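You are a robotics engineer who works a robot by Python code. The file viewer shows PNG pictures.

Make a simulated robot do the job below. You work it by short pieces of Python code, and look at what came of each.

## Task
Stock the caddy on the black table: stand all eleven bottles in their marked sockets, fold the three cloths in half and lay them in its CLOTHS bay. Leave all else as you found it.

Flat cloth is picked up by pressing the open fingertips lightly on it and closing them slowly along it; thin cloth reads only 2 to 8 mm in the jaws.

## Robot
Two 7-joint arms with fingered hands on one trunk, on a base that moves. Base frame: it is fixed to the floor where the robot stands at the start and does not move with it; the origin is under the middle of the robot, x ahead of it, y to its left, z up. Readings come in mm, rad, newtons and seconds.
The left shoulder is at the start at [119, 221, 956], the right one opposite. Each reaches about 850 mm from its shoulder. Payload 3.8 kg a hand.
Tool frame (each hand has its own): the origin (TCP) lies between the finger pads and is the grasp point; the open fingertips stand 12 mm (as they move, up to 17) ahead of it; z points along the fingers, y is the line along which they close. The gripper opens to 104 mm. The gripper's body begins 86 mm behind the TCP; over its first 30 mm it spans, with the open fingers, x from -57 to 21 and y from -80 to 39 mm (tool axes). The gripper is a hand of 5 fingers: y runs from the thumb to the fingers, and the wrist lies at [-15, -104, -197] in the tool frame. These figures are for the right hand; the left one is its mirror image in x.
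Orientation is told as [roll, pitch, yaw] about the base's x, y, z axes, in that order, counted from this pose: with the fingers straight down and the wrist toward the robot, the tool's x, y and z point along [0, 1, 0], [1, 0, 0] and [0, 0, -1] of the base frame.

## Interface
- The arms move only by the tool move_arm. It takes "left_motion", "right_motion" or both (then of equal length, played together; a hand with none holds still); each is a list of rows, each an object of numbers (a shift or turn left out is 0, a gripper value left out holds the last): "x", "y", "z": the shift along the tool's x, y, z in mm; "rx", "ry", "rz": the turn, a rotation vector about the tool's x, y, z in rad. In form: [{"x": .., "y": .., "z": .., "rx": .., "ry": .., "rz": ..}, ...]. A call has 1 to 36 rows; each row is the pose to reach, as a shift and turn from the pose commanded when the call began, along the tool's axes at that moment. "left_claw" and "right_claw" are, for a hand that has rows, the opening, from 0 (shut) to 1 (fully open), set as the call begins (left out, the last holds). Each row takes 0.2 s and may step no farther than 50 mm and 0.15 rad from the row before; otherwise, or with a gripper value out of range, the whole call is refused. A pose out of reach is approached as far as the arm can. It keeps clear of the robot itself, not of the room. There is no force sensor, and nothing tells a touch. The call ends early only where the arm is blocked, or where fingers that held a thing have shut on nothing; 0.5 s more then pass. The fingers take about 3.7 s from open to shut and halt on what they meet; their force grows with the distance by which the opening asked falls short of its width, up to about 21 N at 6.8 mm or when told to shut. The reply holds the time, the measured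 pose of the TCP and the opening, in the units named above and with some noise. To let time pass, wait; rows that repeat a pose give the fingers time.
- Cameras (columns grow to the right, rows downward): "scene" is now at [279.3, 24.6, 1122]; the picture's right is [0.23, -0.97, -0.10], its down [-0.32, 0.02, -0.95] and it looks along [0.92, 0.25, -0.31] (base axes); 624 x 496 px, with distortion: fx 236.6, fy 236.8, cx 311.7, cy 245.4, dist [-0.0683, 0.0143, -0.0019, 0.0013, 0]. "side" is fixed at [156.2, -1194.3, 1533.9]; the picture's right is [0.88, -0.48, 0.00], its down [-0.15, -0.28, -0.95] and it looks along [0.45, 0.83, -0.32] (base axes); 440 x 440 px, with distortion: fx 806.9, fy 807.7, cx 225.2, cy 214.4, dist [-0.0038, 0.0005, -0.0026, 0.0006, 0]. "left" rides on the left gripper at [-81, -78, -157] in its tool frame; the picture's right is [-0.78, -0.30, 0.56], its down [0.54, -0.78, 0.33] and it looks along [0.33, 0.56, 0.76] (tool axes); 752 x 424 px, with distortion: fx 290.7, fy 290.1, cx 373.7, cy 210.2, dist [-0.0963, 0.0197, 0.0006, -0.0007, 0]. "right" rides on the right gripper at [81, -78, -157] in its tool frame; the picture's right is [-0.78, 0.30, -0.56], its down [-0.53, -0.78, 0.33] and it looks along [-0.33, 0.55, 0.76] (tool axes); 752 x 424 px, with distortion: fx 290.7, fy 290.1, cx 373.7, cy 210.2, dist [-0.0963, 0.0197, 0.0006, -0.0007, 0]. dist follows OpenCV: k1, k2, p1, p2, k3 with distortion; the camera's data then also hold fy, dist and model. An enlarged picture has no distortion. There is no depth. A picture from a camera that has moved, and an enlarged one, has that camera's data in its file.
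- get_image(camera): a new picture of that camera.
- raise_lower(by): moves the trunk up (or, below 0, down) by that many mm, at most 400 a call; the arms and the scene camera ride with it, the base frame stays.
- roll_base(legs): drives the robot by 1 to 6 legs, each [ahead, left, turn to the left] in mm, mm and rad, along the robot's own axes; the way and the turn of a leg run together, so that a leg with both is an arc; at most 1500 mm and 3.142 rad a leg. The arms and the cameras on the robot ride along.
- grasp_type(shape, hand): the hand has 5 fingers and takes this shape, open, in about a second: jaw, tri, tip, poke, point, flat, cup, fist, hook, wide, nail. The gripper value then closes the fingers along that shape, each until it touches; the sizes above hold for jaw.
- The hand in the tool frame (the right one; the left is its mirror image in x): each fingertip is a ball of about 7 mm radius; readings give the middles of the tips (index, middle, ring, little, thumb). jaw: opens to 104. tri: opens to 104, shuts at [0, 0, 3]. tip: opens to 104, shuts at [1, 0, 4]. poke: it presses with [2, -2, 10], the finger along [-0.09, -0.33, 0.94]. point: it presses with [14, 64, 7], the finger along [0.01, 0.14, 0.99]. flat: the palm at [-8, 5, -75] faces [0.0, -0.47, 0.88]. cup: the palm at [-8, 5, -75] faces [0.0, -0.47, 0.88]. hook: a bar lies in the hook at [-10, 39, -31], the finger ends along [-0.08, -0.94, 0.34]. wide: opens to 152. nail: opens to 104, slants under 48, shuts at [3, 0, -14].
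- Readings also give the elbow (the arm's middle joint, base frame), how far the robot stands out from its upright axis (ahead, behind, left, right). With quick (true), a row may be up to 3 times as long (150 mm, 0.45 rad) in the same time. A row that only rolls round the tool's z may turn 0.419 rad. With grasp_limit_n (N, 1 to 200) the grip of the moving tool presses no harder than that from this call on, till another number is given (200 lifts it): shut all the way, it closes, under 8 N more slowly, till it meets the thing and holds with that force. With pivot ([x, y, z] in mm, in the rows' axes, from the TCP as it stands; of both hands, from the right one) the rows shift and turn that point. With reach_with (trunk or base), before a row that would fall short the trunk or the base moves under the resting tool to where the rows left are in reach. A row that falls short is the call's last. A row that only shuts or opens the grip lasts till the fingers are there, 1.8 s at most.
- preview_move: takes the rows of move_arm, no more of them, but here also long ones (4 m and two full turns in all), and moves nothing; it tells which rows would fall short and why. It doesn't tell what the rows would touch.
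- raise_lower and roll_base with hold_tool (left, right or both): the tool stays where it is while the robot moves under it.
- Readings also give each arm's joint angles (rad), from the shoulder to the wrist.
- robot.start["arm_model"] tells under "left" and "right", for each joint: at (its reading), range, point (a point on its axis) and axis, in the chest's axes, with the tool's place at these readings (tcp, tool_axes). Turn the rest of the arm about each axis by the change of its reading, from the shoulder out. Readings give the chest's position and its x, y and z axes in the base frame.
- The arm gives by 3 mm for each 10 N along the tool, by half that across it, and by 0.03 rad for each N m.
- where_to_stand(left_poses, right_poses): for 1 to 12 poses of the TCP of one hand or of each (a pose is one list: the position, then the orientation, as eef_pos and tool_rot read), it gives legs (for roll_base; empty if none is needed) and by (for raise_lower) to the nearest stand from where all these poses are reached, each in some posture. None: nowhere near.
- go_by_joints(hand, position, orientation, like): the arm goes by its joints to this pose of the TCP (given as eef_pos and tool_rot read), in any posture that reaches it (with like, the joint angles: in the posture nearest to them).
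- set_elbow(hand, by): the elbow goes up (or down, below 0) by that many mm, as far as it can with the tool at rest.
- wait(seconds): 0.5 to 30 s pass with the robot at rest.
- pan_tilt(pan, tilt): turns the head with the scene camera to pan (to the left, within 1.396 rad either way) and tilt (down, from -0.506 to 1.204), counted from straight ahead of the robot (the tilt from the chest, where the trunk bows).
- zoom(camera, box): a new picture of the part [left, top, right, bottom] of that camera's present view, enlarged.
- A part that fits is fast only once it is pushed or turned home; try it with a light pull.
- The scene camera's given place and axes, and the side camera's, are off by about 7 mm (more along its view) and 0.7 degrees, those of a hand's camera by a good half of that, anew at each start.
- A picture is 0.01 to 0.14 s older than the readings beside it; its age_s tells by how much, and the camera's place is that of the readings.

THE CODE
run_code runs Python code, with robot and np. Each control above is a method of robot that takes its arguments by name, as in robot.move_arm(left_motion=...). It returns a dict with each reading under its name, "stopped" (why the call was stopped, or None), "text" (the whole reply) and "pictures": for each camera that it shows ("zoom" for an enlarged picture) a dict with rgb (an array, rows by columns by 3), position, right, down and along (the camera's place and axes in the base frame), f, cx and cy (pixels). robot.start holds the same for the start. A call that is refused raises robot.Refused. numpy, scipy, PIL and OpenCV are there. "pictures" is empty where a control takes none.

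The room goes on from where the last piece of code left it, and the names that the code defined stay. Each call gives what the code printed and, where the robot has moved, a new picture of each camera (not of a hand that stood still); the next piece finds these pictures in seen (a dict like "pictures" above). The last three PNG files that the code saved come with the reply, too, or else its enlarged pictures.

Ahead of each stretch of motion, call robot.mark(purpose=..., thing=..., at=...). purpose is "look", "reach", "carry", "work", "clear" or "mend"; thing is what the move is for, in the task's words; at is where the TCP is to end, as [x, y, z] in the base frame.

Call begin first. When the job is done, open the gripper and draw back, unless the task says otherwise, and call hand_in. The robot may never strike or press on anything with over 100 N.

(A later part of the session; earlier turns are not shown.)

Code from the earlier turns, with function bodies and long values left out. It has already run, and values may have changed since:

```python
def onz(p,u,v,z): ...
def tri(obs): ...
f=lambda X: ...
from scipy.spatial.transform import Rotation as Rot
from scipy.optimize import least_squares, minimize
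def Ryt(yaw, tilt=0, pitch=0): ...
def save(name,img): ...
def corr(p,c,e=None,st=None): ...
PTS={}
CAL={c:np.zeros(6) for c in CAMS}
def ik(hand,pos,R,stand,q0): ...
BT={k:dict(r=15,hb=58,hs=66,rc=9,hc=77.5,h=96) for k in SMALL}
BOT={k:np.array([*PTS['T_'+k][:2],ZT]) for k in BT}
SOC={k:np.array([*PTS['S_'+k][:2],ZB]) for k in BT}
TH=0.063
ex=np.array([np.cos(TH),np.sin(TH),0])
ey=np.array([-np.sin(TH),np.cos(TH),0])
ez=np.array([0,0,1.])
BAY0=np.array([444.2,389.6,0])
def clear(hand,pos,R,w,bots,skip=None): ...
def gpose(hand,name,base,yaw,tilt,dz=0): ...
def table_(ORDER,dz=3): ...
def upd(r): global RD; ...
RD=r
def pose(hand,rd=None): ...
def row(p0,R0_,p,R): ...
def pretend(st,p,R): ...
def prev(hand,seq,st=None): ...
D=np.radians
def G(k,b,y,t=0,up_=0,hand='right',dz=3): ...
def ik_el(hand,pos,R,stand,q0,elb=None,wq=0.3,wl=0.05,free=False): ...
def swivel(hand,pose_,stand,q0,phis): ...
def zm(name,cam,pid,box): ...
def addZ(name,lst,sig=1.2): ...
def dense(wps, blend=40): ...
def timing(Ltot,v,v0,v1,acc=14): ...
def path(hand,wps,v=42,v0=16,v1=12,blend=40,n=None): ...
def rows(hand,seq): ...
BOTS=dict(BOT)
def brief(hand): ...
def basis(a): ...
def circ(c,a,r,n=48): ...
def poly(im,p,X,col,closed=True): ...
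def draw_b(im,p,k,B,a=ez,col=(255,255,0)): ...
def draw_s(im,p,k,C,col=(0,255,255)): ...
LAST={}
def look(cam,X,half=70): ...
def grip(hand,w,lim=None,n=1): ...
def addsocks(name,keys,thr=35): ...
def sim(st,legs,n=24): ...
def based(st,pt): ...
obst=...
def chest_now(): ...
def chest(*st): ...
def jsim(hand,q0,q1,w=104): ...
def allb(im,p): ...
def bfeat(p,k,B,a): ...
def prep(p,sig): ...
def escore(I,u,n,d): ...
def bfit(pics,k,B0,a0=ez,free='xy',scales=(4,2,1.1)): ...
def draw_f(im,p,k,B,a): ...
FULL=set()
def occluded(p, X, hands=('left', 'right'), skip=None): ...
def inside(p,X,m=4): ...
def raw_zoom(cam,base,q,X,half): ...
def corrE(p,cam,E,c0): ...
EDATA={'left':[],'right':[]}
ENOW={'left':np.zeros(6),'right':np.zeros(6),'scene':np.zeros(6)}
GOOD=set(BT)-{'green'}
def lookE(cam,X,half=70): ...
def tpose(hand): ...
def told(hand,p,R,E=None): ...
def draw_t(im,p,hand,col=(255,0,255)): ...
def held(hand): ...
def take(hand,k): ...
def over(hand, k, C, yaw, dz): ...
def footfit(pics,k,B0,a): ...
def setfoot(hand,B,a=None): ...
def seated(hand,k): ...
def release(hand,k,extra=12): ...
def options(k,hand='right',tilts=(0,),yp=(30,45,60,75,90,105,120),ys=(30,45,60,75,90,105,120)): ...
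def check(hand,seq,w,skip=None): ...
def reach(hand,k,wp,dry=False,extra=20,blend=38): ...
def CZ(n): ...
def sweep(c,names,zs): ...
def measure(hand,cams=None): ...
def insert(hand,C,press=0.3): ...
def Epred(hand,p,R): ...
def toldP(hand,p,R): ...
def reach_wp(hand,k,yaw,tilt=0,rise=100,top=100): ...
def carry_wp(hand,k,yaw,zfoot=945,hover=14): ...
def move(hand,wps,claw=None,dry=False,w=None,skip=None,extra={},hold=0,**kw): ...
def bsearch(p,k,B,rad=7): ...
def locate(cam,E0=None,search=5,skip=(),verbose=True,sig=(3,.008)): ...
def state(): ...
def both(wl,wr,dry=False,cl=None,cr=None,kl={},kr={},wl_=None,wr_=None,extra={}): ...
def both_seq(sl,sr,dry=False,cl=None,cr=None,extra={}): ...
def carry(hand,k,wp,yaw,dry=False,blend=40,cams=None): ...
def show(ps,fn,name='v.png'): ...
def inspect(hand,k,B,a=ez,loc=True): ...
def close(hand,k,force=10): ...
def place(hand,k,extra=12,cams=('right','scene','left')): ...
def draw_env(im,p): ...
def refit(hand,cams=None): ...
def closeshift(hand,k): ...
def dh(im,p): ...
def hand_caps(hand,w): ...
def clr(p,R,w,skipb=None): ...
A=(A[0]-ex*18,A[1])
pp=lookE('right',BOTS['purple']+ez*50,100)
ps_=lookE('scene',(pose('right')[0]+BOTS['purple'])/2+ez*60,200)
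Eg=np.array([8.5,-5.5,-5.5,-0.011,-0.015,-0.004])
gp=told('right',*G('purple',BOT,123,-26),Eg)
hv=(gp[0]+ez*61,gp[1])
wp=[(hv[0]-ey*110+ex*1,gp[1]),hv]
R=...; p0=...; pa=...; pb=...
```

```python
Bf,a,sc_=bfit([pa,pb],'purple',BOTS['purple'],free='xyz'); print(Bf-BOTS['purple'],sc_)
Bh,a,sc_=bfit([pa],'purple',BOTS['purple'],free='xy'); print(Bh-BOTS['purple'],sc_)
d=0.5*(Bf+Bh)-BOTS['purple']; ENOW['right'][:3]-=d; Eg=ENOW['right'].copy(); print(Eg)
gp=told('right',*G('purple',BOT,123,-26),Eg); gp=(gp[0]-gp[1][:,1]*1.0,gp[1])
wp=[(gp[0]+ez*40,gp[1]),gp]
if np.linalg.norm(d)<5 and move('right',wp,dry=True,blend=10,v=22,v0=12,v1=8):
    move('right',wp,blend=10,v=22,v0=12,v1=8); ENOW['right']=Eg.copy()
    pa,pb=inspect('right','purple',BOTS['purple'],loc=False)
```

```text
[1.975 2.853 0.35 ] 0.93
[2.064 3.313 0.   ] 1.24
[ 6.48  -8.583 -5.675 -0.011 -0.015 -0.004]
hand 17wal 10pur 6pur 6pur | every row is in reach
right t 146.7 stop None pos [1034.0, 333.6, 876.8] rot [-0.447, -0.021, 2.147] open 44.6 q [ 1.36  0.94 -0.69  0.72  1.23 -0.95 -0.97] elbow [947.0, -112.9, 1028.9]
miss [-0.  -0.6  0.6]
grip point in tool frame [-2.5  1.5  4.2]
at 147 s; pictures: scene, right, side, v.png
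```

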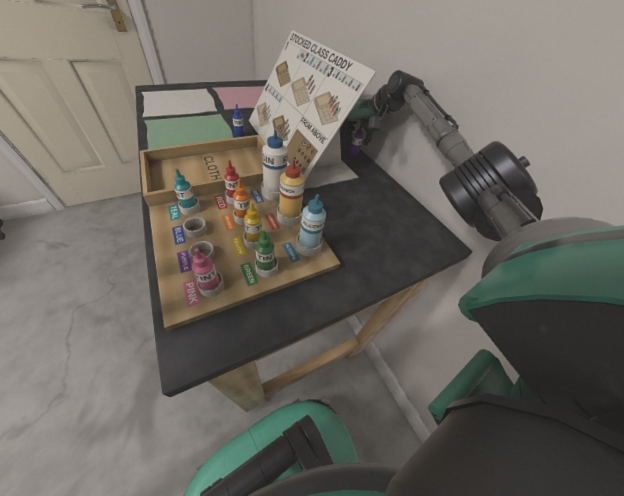

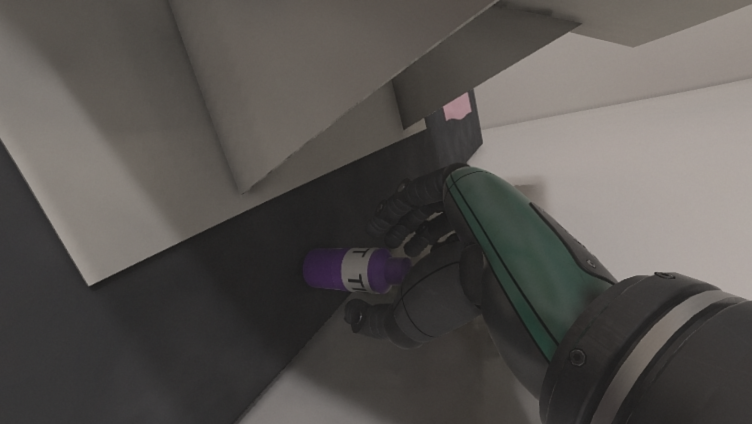

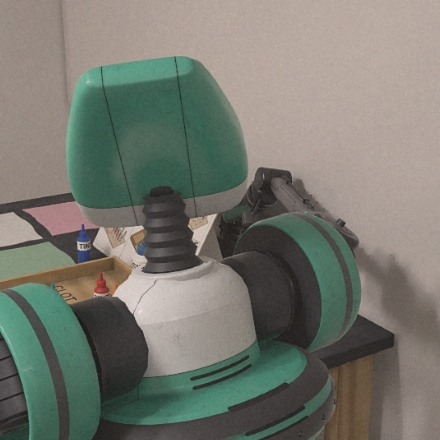

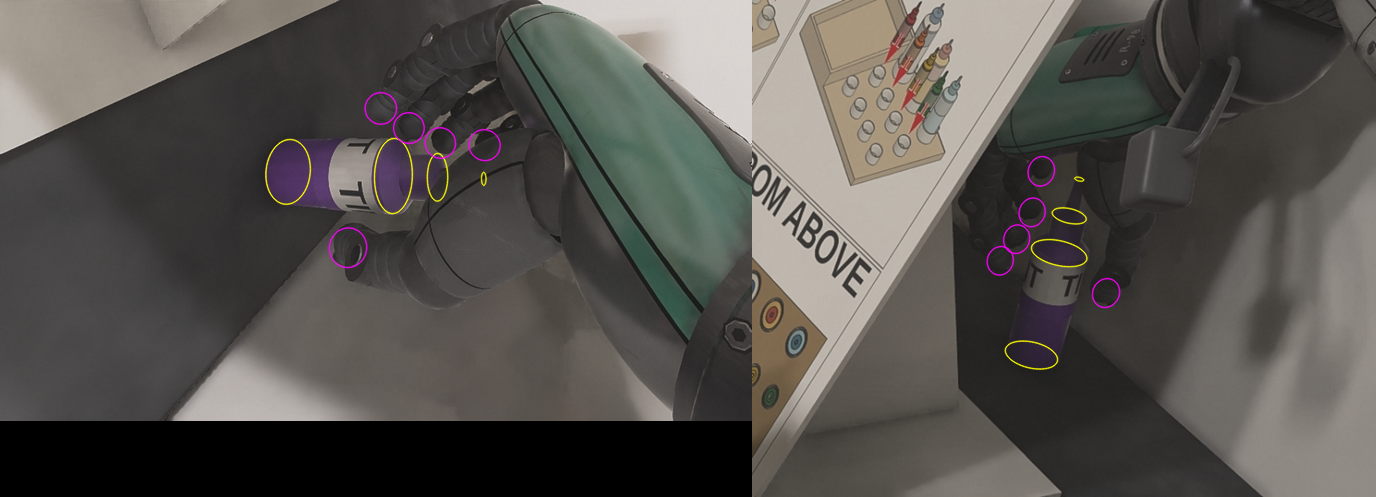

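```python
grip('right',21,10); take('right','purple'); GOOD.discard('purple'); pics=refit('right',('right',))
p0,R=pose('right'); h=carry_wp('right','purple',105,1000,17)[2]
wr=[(p0+ez*16,R),(p0+ez*22-ey*150,R),toldP('right',*over('right','purple',np.array([930,70,950.]),116,0)),toldP('right',*over('right','purple',np.array([780,45,1008.]),110,0)),toldP('right',*over('right','purple',np.array([640,40,1000.]),107,0)),(h[0]+ez*100,h[1]),h]
wl=[(np.array([255,-5,1075.]),Ryt(D(45)))]
KR=dict(v=36,v0=8,blend=[8,50,50,50,40,40])
ok=both(wl,wr,dry=True,kl=dict(v=15,v0=8),kr=KR)
```

```text
right t 148.0 stop None pos [1033.7, 333.9, 875.9] rot [-0.447, -0.019, 2.147] open 24.8 q [ 1.36  0.93 -0.69  0.72  1.23 -0.95 -0.97] elbow [946.0, -112.1, 1029.0]
[[5.8, 19.2, 4.0], [-11.1, 19.2, 3.0], [-27.9, 14.2, -0.5], [-42.4, 16.4, -12.1], [-1.0, -19.5, 2.5]]
refit [-0.3 -1.   1.7] [-0.026  0.047  0.999] 1.01
L hand 155tab 157tab 159tab 162tab 165tab 169tab 173tab 177tab 180tab 184tab 188tab 191tab 195tab 199tab 203tab 206tab 210tab 214tab 218tab 221tab 225tab 229tab 232tab 236tab 239tab 242tab
R hand 16wal 16wal 16wal 16wal 17wal 23wal 39wal 55car 51car 58car 72car 85car 101car 97har 82har 74har 72har 76har 86alc 97yel 98yel 81pin 58pin 31pin 18pin 15pin
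load 33wal 33wal 33wal 33wal 34wal 40wal 53wal 74wal 97wal 109car 112car 119car 110har 87har 68alc 49alc 43alc 44alc 59alc 59yel 56yel 56pin 41pin 31pin 20cad 7cad
between [578, 577, 574, 574, 575, 569, 553, 532, 511, 492, 471, 445, 415, 384, 351, 318, 286, 253, 222, 192, 166, 144, 135, 140, 146, 150]
every row is in reach
at 148 s; pictures: scene, right, side, 579_zoom.png
```

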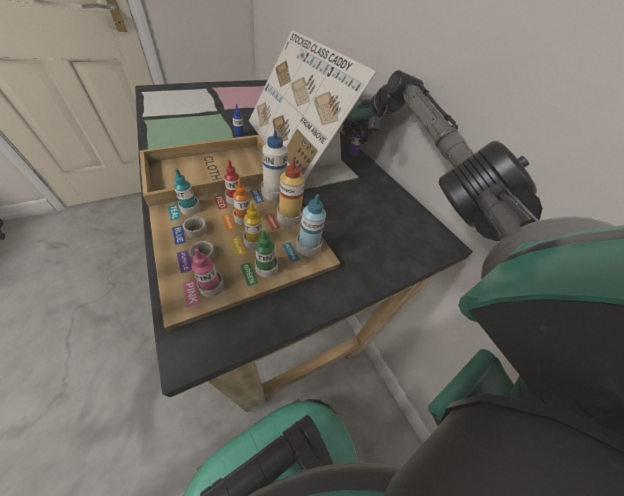

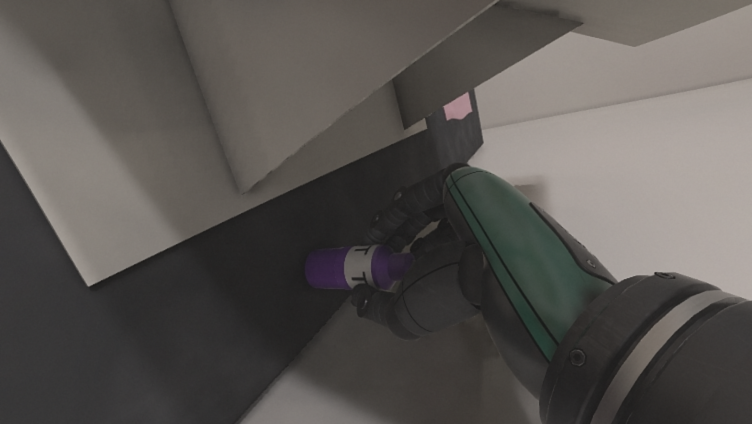

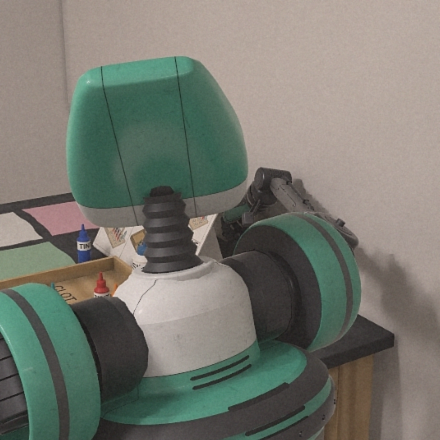

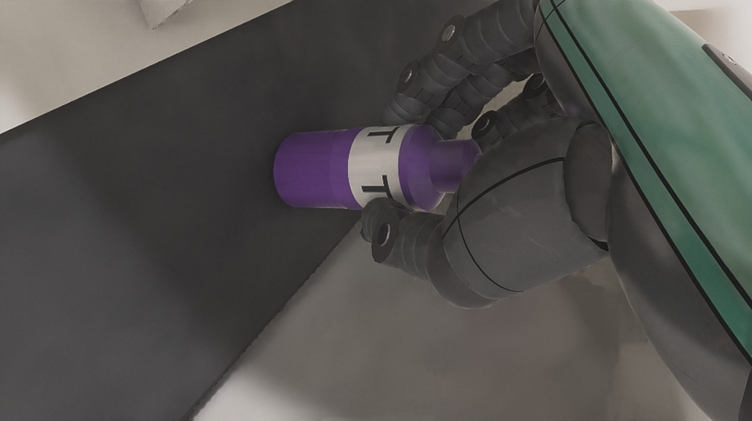

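```python
robot.mark(purpose='carry',thing='purple bottle',at=over('right','purple',SOC['purple'],105,0)[0].tolist())
both(wl,wr,kl=dict(v=15,v0=8),kr=KR)
GOOD|={'blue'}
locate('left'); pics=measure('right',['right','scene','left'])
```

```text
left t 154.7 stop None pos [254.7, -4.7, 1074.8] rot [0.0, -0.002, 0.785] open 40.3 q [ 1.35  0.93 -0.43  1.88  1.64 -1.75 -0.13] elbow [68.0, -271.9, 1033.8]
miss [-0.3  0.3 -0.2]
right t 154.7 stop None pos [537.9, 31.0, 923.4] rot [-0.441, -0.066, 1.85] open 23.2 q [ 2.14  0.48 -1.83  2.17  1.05 -1.7   1.42] elbow [819.9, -56.9, 1174.1]
miss [-0.  -1.7 -0.3]
left E [-1.   0.4 -0.8] [ 0.     0.005 -0.004] sd [2.4 2.4 2.6] Sblue:0.0 []
right E [ 4.1  4.1 -1.4] [-0.004 -0.015 -0.011] sd [1.7 2.6 2.3] Sblue:0.0 []
pred [-2.3  1.6 35.6] [ 0.003 -0.002  1.   ] | full [-1.9  1.1 36.3] [-0.026 -0.034  0.999] 0.77 | foot [-2.3  0.8 36. ] 0.81
in hand [18.4 -0.5 45.1]
at 155 s; pictures: scene, right, left, side, v.png
```

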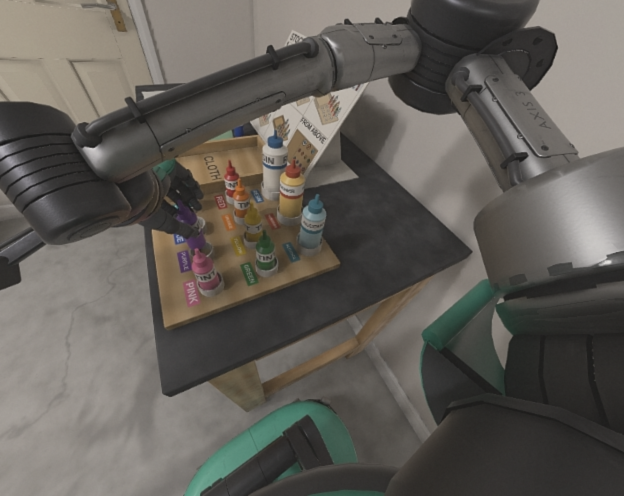

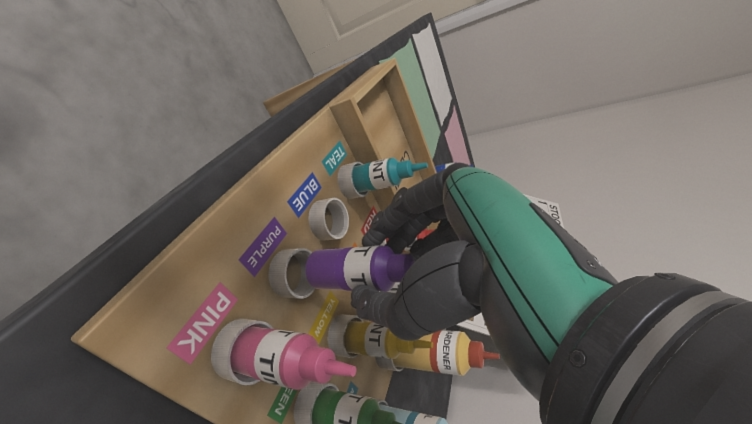

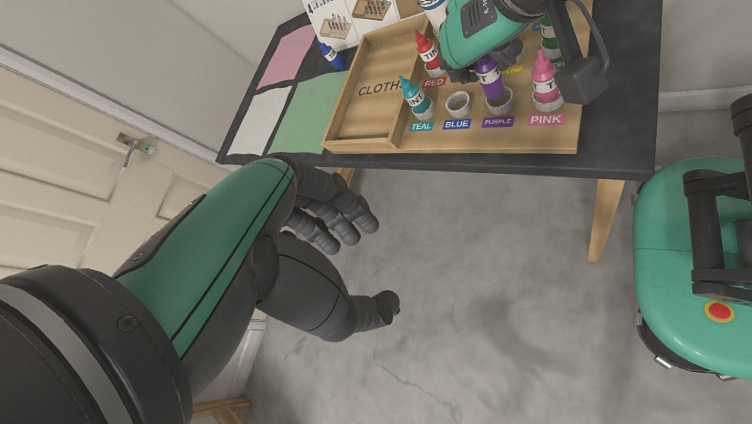

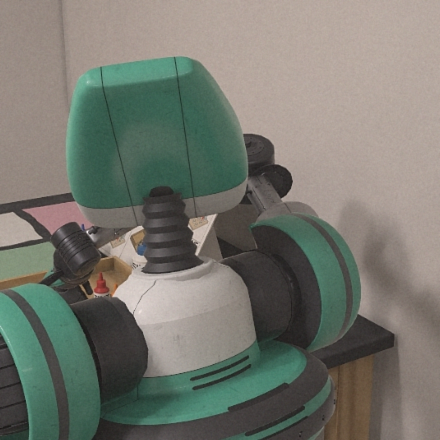

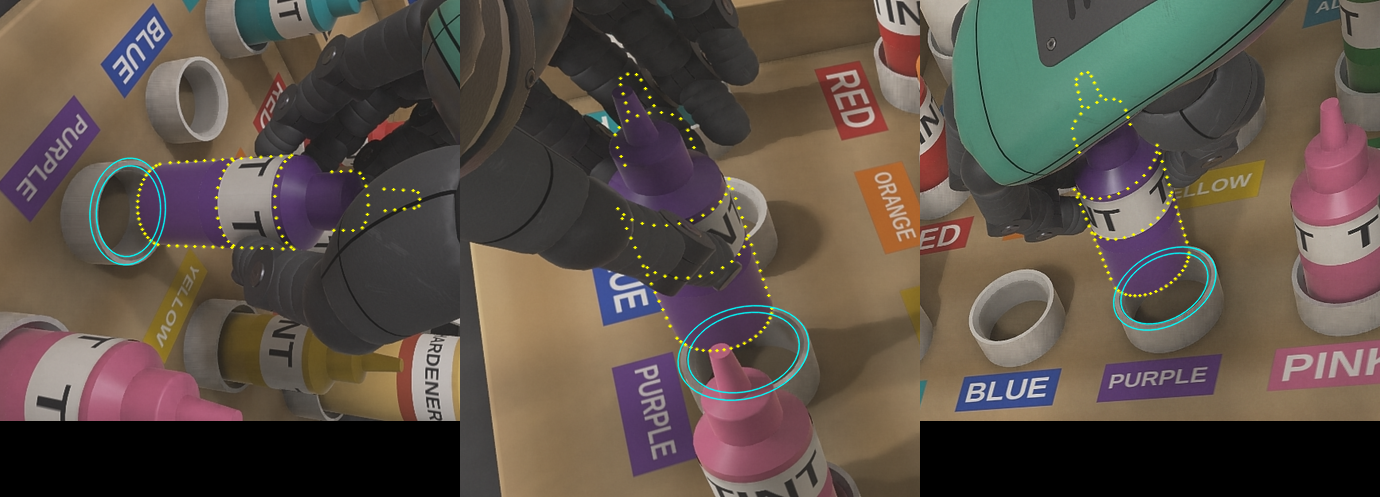

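```python
setfoot('right',SOC['purple']+np.array([-2.1,0.9,36.1]),np.array([-0.018,-0.024,1.]))
print(clear('right',*over('right','purple',SOC['purple'],None,0),40,BOTS))
ok=place('right','purple',10)
```

```text
(9.0, 'pink')
right t 156.2 stop None pos [540.5, 32.5, 888.9] rot [-0.417, -0.052, 1.846] open 23.6 q [ 2.07  0.49 -1.87  2.17  0.98 -1.66  1.46] elbow [823.1, -52.0, 1155.1]
miss [-0.4  1.2  1.5]
slid 1.7 0.79 foot [-0.4  1.4  3.2]
right t 157.5 stop None pos [540.6, 32.3, 887.5] rot [-0.417, -0.049, 1.849] open 40.3 q [ 2.07  0.49 -1.87  2.17  0.98 -1.66  1.46] elbow [823.0, -52.0, 1154.1]
[[6.2, 26.8, 3.7], [-10.8, 27.3, 3.6], [-28.0, 29.2, 0.3], [-43.0, 31.4, -12.3], [0.2, -28.5, 2.6]]
at 158 s; pictures: scene, right, side, v.png
```

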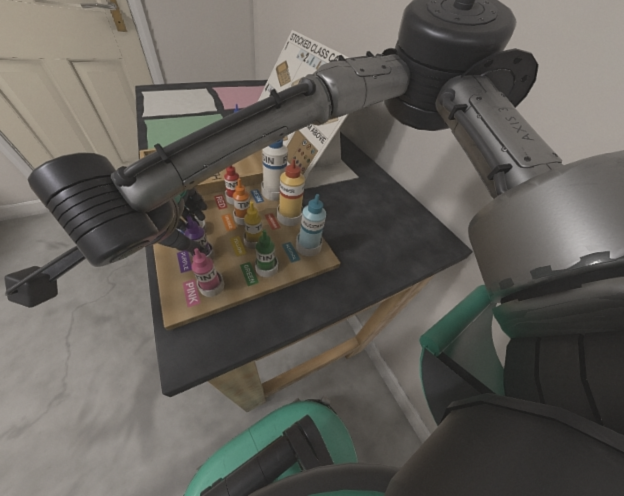

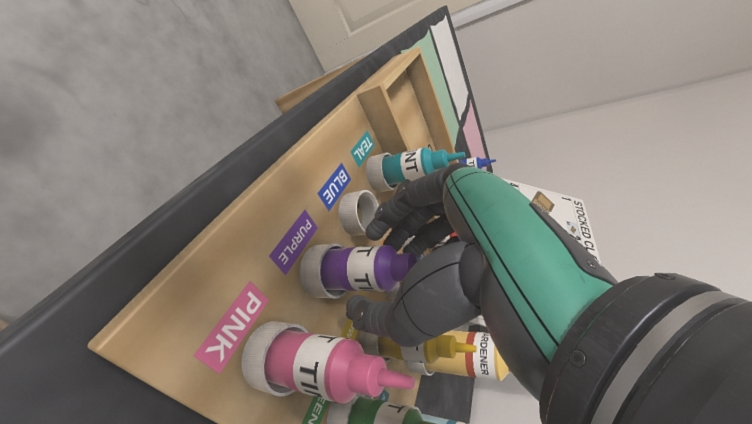

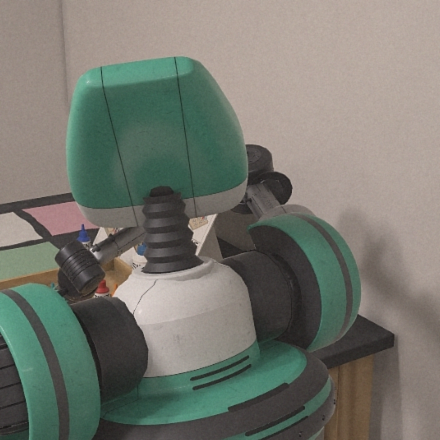

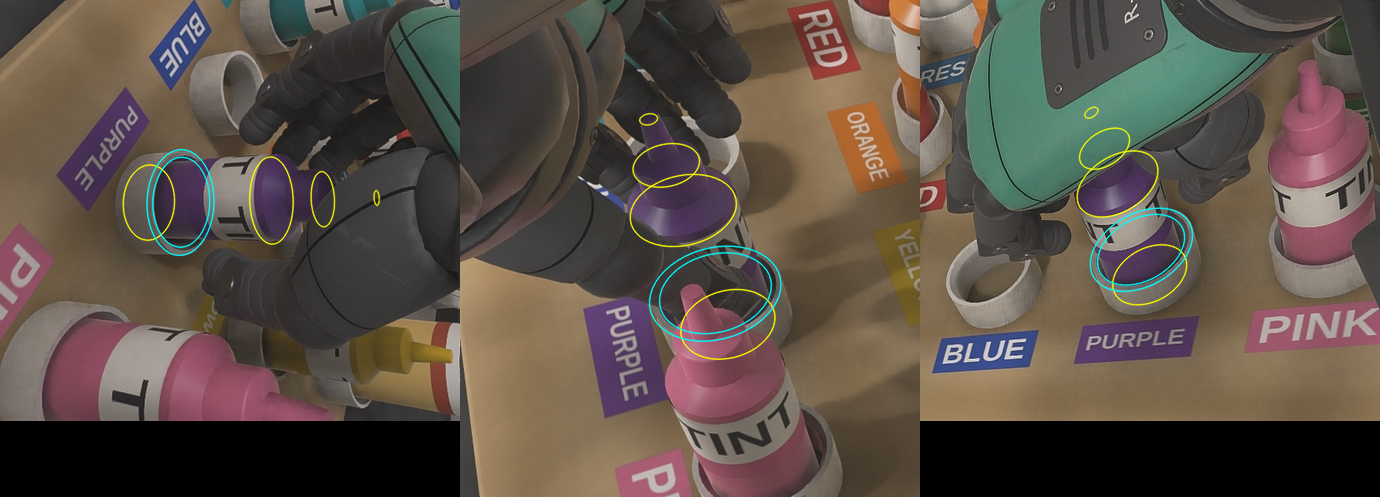

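```python
ql_=robot.get_image(camera='left')['pictures']['left']; qs_=seen['scene']
X,e=tri([(corr(qs_,CAL['scene']),306,418),(corr(ql_,CAL['left']),686,173)]); bx,by,hh=RD['robot x, y, heading']
print('knee',f(Rot.from_euler('z',-hh).as_matrix()@(X-[bx,by,0])),e)
c=CZ('s3_cl')
CL={}
for n,pts in {'green':[(297,397),(563,453),(561,202),(383,179)],'white':[(45,350),(265,396),(361,178),(205,158)],'pink':[(212,142),(363,162),(408,59),(292,50)]}.items():
    CL[n]=np.array([onz(c,u,v,820.5) for u,v in pts]); print(n,f(CL[n][:,:2]).tolist(),f(CL[n].mean(0)),f(np.linalg.norm(CL[n]-np.roll(CL[n],1,0),axis=1)))
BAYC=BAY0+ex*154-ey*92.5; print(BAYC)
TD=np.degrees(TH)
def pair(c,z,half=85,pl=0,pr=0):
    c=np.array([c[0],c[1],z]); return (c+ex*half,Ryt(D(TD-90),0,D(pl))),(c-ex*half,Ryt(D(TD+90),0,D(pr)))
qL=np.array([1.3,0.8,-0.8,1.5,1.5,-1.2,-1.0]); qR=np.array([1.4,0.8,-1.3,1.6,1.2,-1.0,-0.3])
def evalstand(st,items):
    for nm,(pl_,pr_) in items:
        a=ik('left',*pl_,st,qL); b=ik('right',*pr_,st,qR)
        print('%-8s'%nm,'L',np.round(a[0],1),round(a[1]),f(a[2]),' R',np.round(b[0],1),round(b[1]),f(b[2]))
items=[(n,pair(CL[n].mean(0),831)) for n in CL]+[('whiteup',pair(CL['white'].mean(0),1000)),('bayup',pair(BAYC+ey*60,1000)),('bay',pair(BAYC-ey*45,852))]
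for st in [(200,560,0,105),(230,600,-0.15,105),(180,560,0.2,105)]: print(st); evalstand(st,items)
```

```text
knee [ 155. -152.  412.] [3.6, 3.6]
green [[429.0, 683.0], [442.0, 434.0], [691.0, 444.0], [680.0, 692.0]] [561. 563. 820.] [251. 249. 250. 248.]
white [[411.0, 962.0], [424.0, 714.0], [675.0, 724.0], [663.0, 971.0]] [543. 843. 820.] [253. 249. 252. 248.]
pink [[693.0, 983.0], [702.0, 732.0], [953.0, 745.0], [939.0, 988.0]] [822. 862. 820.] [246. 251. 251. 243.]
[603.718 306.979   0.   ]
(200, 560, 0, 105)
green    L [ 1.2  0.7 -1.   2.   1.4 -1.3 -0.4] 0 [481. 943. 948.]  R [ 1.2  0.9 -1.3  2.5  1.3 -1.1 -0.1] 6 [461. 136. 977.]
white    L [ 1.   1.5 -0.9  1.9  2.1 -1.2 -1.2] 0 [ 329. 1069. 1057.]  R [ 1.4 -0.2 -1.5  1.7  1.  -1.2  0.2] 0 [536. 415. 967.]
pink     L [ 1.6  0.4 -0.8  0.2  1.4 -1.5 -1.7] 31 [ 557.  865. 1059.]  R [ 1.7 -0.4 -1.6  0.7  1.9 -0.9 -0.8] 23 [ 539.  467. 1049.]
whiteup  L [ 1.3  1.4 -0.7  1.9  2.1 -1.6 -0.9] 0 [ 356. 1063. 1064.]  R [ 1.8 -0.2 -1.2  1.7  1.4 -1.3  0.3] 0 [ 555.  433. 1086.]
bayup    L [ 1.7 -0.  -1.   1.3  1.4 -1.4 -0.3] 0 [ 567.  747. 1057.]  R [ 1.7  1.6 -1.   2.4  2.3 -1.4 -0.8] 0 [ 306.   47. 1094.]
bay      L [ 1.5 -0.4 -1.2  0.9  1.3 -1.1 -0.4] 0 [ 533.  655. 1016.]  R [ 1.6  1.8 -1.5  2.2  2.2 -1.2 -1.4] 0 [ 235.   49. 1096.]
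(230, 600, -0.15, 105)
green    L [ 1.1  0.8 -1.   2.2  1.3 -1.2 -0.2] 0 [540. 972. 946.]  R [ 1.2  0.8 -1.3  2.5  1.4 -1.2 -0.3] 12 [427. 148. 967.]
white    L [ 1.2  1.8 -1.2  2.2  2.2 -1.  -1.2] 0 [ 354. 1099. 1114.]  R [ 1.3 -0.2 -1.5  1.8  1.  -1.2  0.2] 0 [535. 417. 959.]
pink     L [ 1.4  0.7 -0.8  0.7  1.6 -1.6 -1.5] 0 [ 587.  948. 1013.]  R [ 1.7 -0.4 -1.6  0.8  1.8 -0.9 -0.7] 23 [ 550.  458. 1044.]
whiteup  L [ 1.5  1.8 -0.9  2.1  2.3 -1.4 -0.9] 0 [ 354. 1099. 1112.]  R [ 1.8 -0.3 -1.2  1.8  1.4 -1.3  0.3] 0 [ 559.  434. 1087.]
bayup    L [ 1.6  0.1 -1.   1.5  1.4 -1.4 -0.1] 0 [ 627.  763. 1047.]  R [ 1.6  1.5 -1.   2.3  2.3 -1.5 -0.9] 0 [ 284.   77. 1089.]
bay      L [ 1.4 -0.2 -1.2  1.1  1.1 -1.2 -0.2] 0 [586. 676. 993.]  R [ 1.5  1.7 -1.4  2.2  2.2 -1.3 -1.4] 0 [ 225.   80. 1090.]
(180, 560, 0.2, 105)
green    L [ 1.3  0.3 -1.1  1.7  1.4 -1.3 -0.6] 0 [443. 914. 949.]  R [ 1.2  1.1 -1.2  2.5  1.5 -1.1 -0.2] 26 [482. 144. 999.]
white    L [ 1.1  0.9 -0.8  1.7  1.8 -1.5 -1.1] 0 [ 323. 1043.  979.]  R [ 1.4  0.1 -1.4  1.9  1.  -1.2  0.3] 0 [561. 421. 964.]
pink     L [ 1.7  0.1 -0.8  0.2  1.4 -1.4 -1.7] 71 [ 495.  864. 1060.]  R [ 1.6 -0.2 -1.2  0.6  1.5 -1.1 -0.8] 0 [ 551.  498. 1024.]
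whiteup  L [ 1.5  0.9 -0.7  1.6  1.9 -1.8 -0.9] 0 [ 364. 1038. 1033.]  R [ 1.8  0.  -1.2  1.8  1.4 -1.3  0.4] 0 [ 581.  442. 1083.]
bayup    L [ 1.8 -0.4 -1.1  0.9  1.6 -1.3 -0.5] 0 [ 496.  721. 1097.]  R [ 1.9  1.9 -1.2  2.4  2.4 -1.4 -0.8] 0 [ 293.   65. 1089.]
bay      L [ 1.7 -0.4 -1.6  1.   1.7 -0.8 -0.5] 52 [ 493.  718. 1047.]  R [ 1.7  2.1 -1.6  2.3  2.2 -1.3 -1.4] 0 [ 227.   74. 1094.]
at 158 s; pictures: none, as the robot has not moved
```

```python
p0,R=pose('right'); wp=[(p0+ez*75,R),(np.array([545,25,1050.]),Ryt(D(120)))]
if move('right',wp,dry=True,blend=25,v=30):
    robot.mark(purpose='clear',thing='purple bottle',at=wp[-1][0].tolist()); move('right',wp,blend=25,v=30)
st1=np.array(RD['robot x, y, heading']); st1[:2]=[552.5,-439.5]
sol=least_squares(lambda x:sim(st1,[[x[0],x[1],-1.746]])[-1][:2]-[80,-135],[-90,640]); legs=[[*sol.x,-1.746],[95,665,0]]; T=sim(st1,legs); print(legs,T[-1])
print({k:round(min(based(t,p) for t in T for p in v)) for k,v in obst.items()})
for h in('left','right'):
    p,R=tpose(h); out=[]
    for t in T[::3]:
        Q=Rot.from_euler('z',t[2]-st1[2]).as_matrix(); out.append(clear(h,Q@(p-[*st1[:2],0])+[*t[:2],0],Q@R,45,BOTS))
    print(h,min(out))
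p=lookE('scene',np.array([640,70,880.]),190); show([p],lambda im,p:[draw_b(im,p,k,SOC[k]) for k in FULL]); save('w.png',p['rgb'])
```

```text
hand 3pur 9pur 15pur 28pur 44pur 60pur 76pur 91pur 101pur | every row is in reach
right t 160.4 stop None pos [544.8, 24.4, 1049.0] rot [-0.007, 0.002, 2.089] open 40.3 q [ 2.18  0.87 -1.46  2.15  1.48 -1.41  0.98] elbow [925.9, -104.0, 1170.2]
miss [-0.2 -0.6 -1. ]
[[np.float64(-80.04047510008176), np.float64(635.2571055168842), -1.746], [95, 665, 0]] [175. 530.  -0.]
{'leg': 44, 'other': 47, 'ext': 222}
left (130.6, 'teal')
right (100.8, 'resin')
at 160 s; pictures: scene, right, side, v.png, w.png
```

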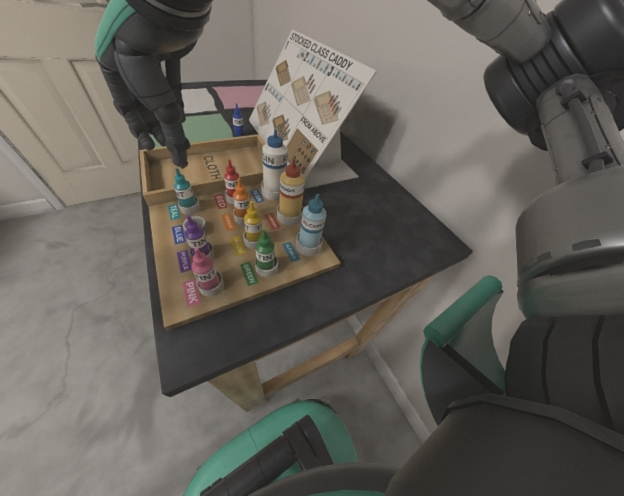

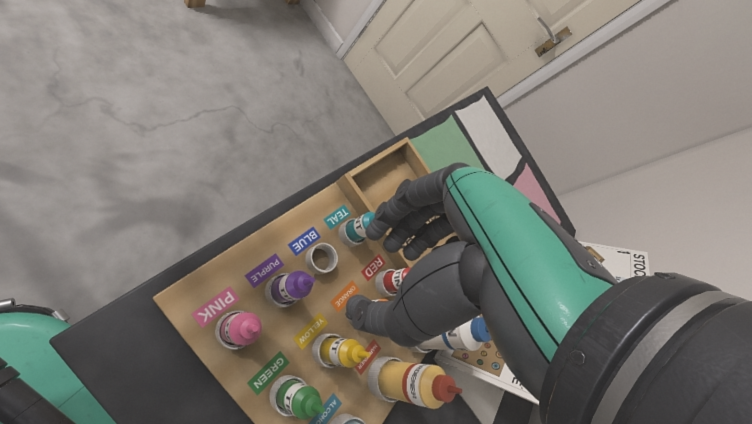

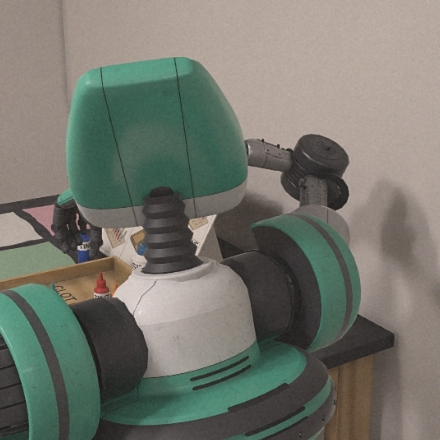

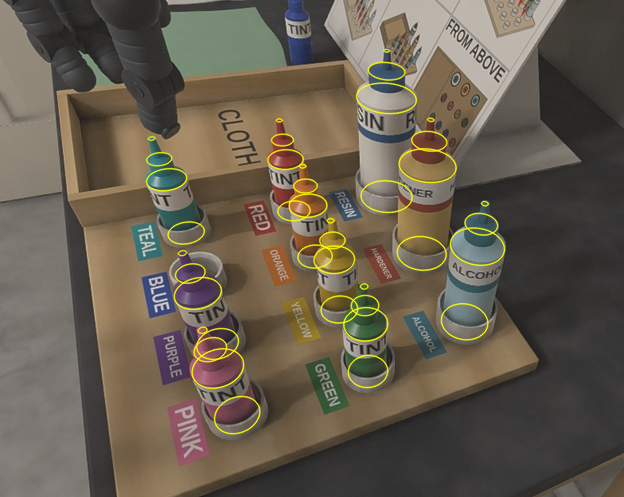

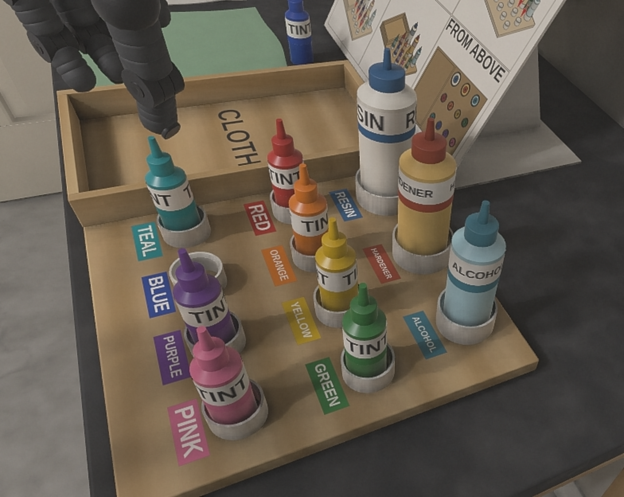

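```python
robot.mark(purpose='reach',thing='blue bottle',at=[635,455,1049])
upd(robot.roll_base(legs=[[float(v) for v in l] for l in legs])); print(RD['stopped'],RD['robot x, y, heading'],RD['chest position'])
upd(robot.pan_tilt(pan=-0.15,tilt=0.55)); brief('left'); brief('right')
```

```text
None [181.1, 534.6, -0.017] [215.2, 531.2, 1094.0]
left t 169.8 stop None pos [665.4, 743.2, 1074.6] rot [0.0, -0.002, -0.976] open 40.3 q [ 1.35  0.93 -0.43  1.87  1.64 -1.75 -0.13] elbow [439.0, 977.0, 1033.1]
right t 169.8 stop None pos [639.1, 452.9, 1049.3] rot [-0.004, 0.0, 0.326] open 40.3 q [ 2.18  0.87 -1.46  2.15  1.48 -1.41  0.98] elbow [440.2, 103.0, 1170.1]
at 170 s; pictures: scene, right, left, side
```

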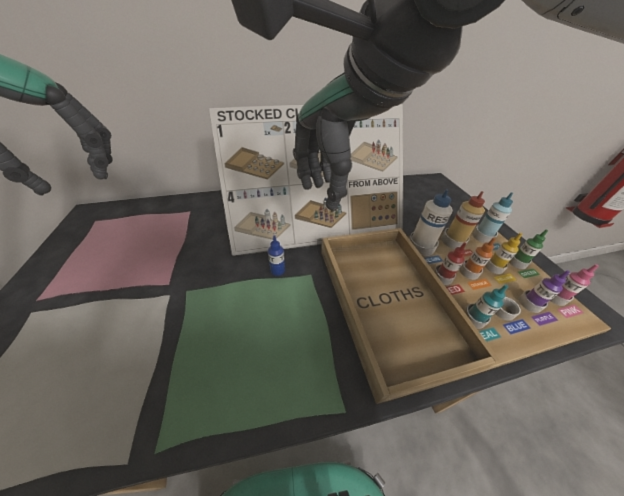

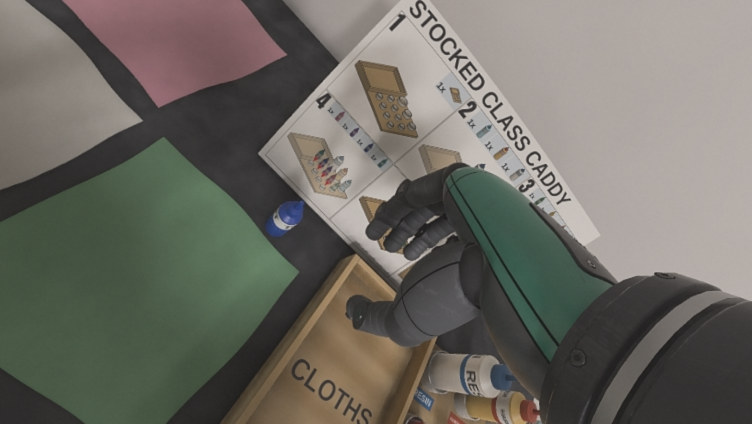

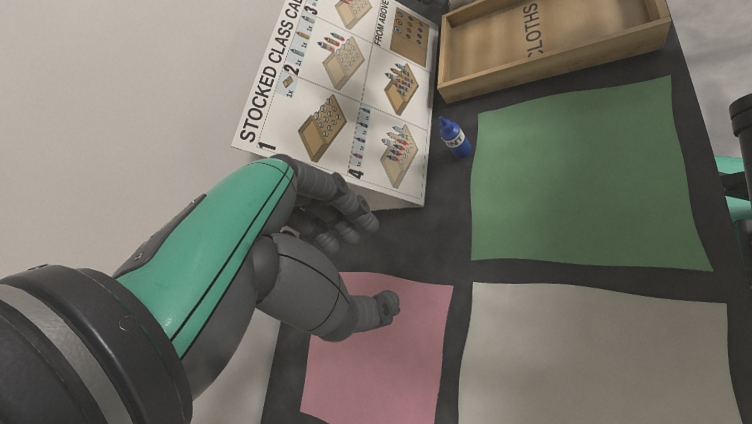

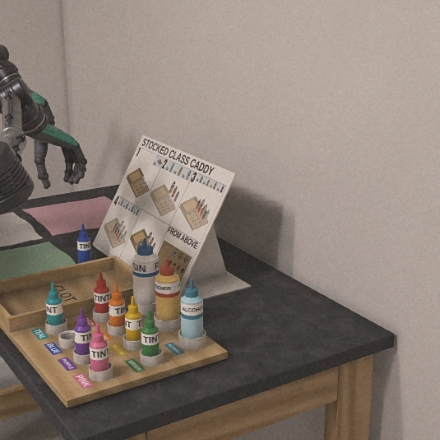

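```python
S6=dict(seen)
def rebase(dh,c_old,c_new):
    Q=Rot.from_euler('z',dh).as_matrix(); c_old=np.array([*c_old,0.]); c_new=np.array([*c_new,0.])
    for h in EDATA:
        for d in EDATA[h]:
            d['pose']=(Q@(d['pose'][0]-c_old)+c_new,Q@d['pose'][1]); d['E']=np.r_[Q@d['E'][:3],Q@d['E'][3:]]
        ENOW[h]=Epred(h,*pose(h))
rebase(-0.017-1.746,(552.5,-439.5),(182,532)); ENOW['scene']=np.zeros(6); ENOW['side']=np.zeros(6); print(ENOW)
def lookE(cam,X,half=70):
    look(cam,X,half); return corrE(LAST[cam],cam,ENOW[cam],pose(cam)[0] if cam in('left','right') else np.array([750,50,850.]))
for k in sorted(FULL):
    pics=[lookE(c,SOC[k]+ez*BT[k]['h']*0.55,BT[k]['h']*0.7) for c in('scene','side')]
    B,a,sc_=bfit(pics,k,SOC[k],ez,free='xyz',scales=(3,2,1.1)); print(k,np.round(B-SOC[k],1),sc_)
GOOD={'blue'}
locate('scene',sig=(1.5,.003)); locate('left'); locate('right',search=7)
def marks(im,p):
    draw_b(im,p,'blue',BOTS['blue'])
    for n in CL: poly(im,p,CL[n],(0,255,255))
    for n in('card_bl','bay_fl','bay_nl'): poly(im,p,circ(PTS[n],ez,2),(255,0,0))
pa=lookE('right',np.array([700,560,840.]),150); pb=lookE('left',np.array([640,560,840.]),170)
show([pa,pb],marks); 
```

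```text
{'left': array([ 0.839,  0.842, -0.612,  0.004, -0.002, -0.003]), 'right': array([-0.486, -6.059, -3.002, -0.014,  0.009, -0.011]), 'scene': array([0., 0., 0., 0., 0., 0.]), 'side': array([0., 0., 0., 0., 0., 0.])}
alcohol [ 1.7  1.2 -2.6] 0.93
green [-0.2  1.2  2. ] 1.06
hardener [ 0.4  0.6 -0.2] 0.92
orange [0.2 0.7 2. ] 0.94
pink [-0.3  0.8  1.8] 0.87
purple [0.5 1.5 1.7] 0.86
red [-0.1  0.1  1.9] 0.92
resin [1.  2.3 1.6] 1.01
teal [-0.2  0.4  1.7] 1.0
yellow [1.7 0.6 1.8] 1.0
scene E [-0.4 -1.  -0.4] [-0.001 -0.     0.001] sd [1.3 0.5 1.3] blue:0.1 []
left E [ 0.2  0.6 -0.7] [ 0.004 -0.001 -0.004] sd [2.1 2.3 2.6] blue:0.0 []
right E [ 1.1 -5.2 -2.2] [-0.012  0.006 -0.011] sd [2.  1.5 2.8] blue:0.0 []
at 170 s; pictures: v.png
```

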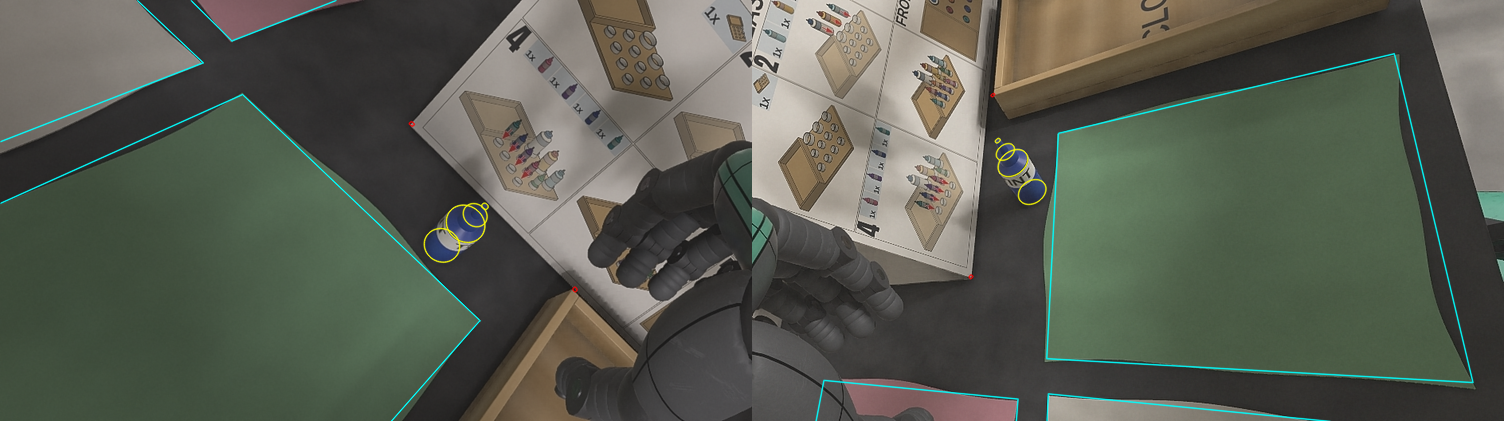

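```python
options('blue',yp=(0,15,30),ys=(0,10,20,30,40))
g=toldP('right',*G('blue',BOT,18,0)); g=(g[0]-g[1][:,1]*1.0,g[1])
wp=[(g[0]+ez*75,g[1]),g]
if reach('right','blue',wp,dry=True,blend=30):
    pa,pb=reach('right','blue',wp,blend=30,extra=20)
```

```text
pick  0 0:38car 15:36car 30:33car
place 0 0:14pur 10:17cad 20:17cad 30:17cad 40:17cad
hand 119blu 92blu 58blu 32blu 18blu 7blu 7blu | every row is in reach
right t 172.4 stop None pos [711.9, 520.0, 875.7] rot [0.01, -0.012, 0.328] open 49.9 q [ 1.88  0.61 -1.71  1.94  1.02 -1.13  1.15] elbow [503.0, 162.0, 1106.0]
miss [ 0.  -0.5  0.7]
right E [ 0.8 -5.9 -2.5] [-0.014  0.009 -0.011] sd [1.6 1.  2.5] blue:0.0 []
grip point in tool frame [-2.   0.1  4.7]
at 172 s; pictures: scene, right, side, v.png
```

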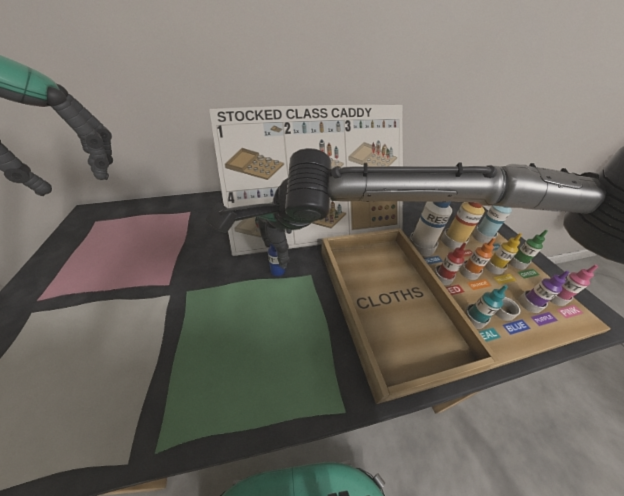

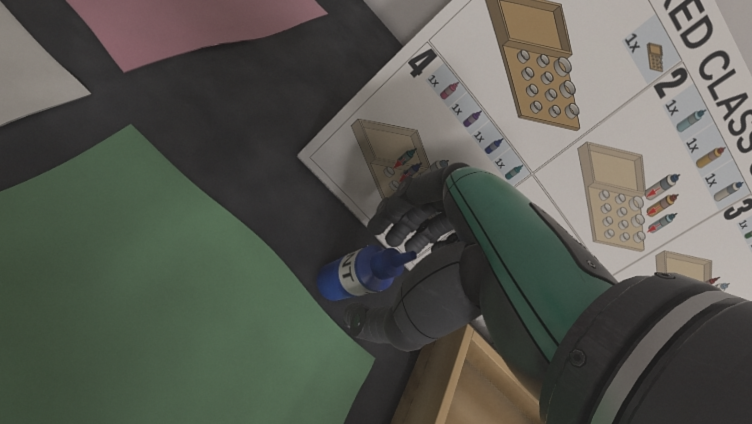

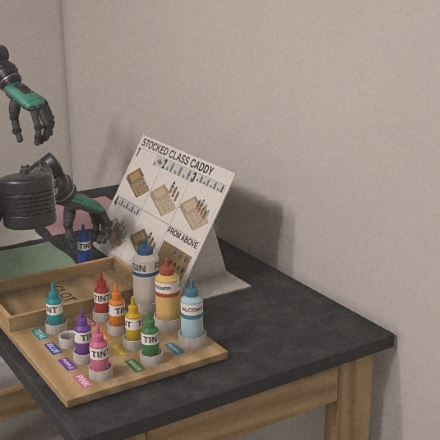

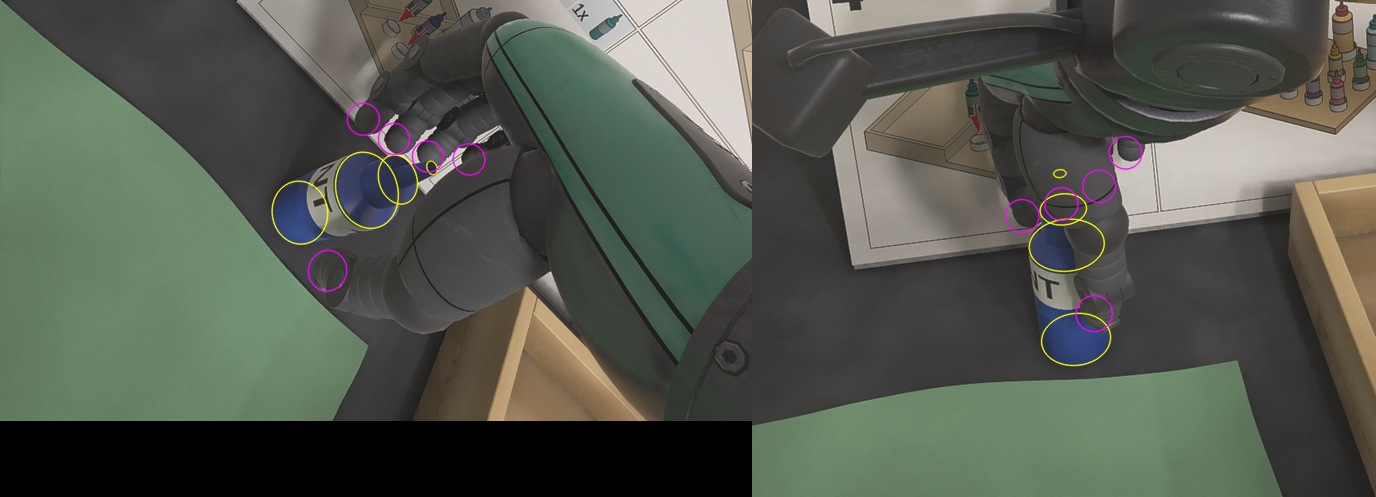

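```python
upd(robot.move_arm(right_motion=[dict(y=-1.0,z=2.5)]*8,right_claw=21/104,grasp_limit_n=10)); brief('right'); print(RD['right_fingertips'])
take('right','blue'); GOOD=set(); pics=refit('right')
p0,R=pose('right'); h=carry_wp('right','blue',22,1000,17)[2]
wp=[(p0+np.array([-5,0,70]),R),toldP('right',*over('right','blue',np.array([620,300,955.]),20,0)),(h[0]+ez*92,h[1]),h]
ok=carry('right','blue',wp,22,dry=True,blend=40)
```

```text
right t 174.8 stop None pos [711.1, 519.3, 873.6] rot [0.01, -0.014, 0.328] open 22.0 q [ 1.87  0.62 -1.71  1.95  1.01 -1.12  1.16] elbow [502.0, 162.2, 1104.9]
[[6.1, 21.0, 5.8], [-10.6, 18.8, 3.5], [-28.2, 13.6, 0.4], [-41.7, 16.2, -12.0], [0.2, -18.8, 2.7]]
refit [1.  0.4 0.6] [0.035 0.015 0.999] 0.9
hand 45tab 57car 75car 89cad 87cad 90cad 100cad 110cad 106res 87red 74red 68tea 67tea 75tea 65pur 46pur 36pur 33pur
load 44car 50car 67car 62cad 48cad 50cad 61cad 72cad 81cad 72red 50red 37tea 32tea 36tea 44tea 38pur 23cad 11cad | every row is in reach
at 175 s; pictures: scene, right, side, 675_zoom.png, 677_zoom.png
```

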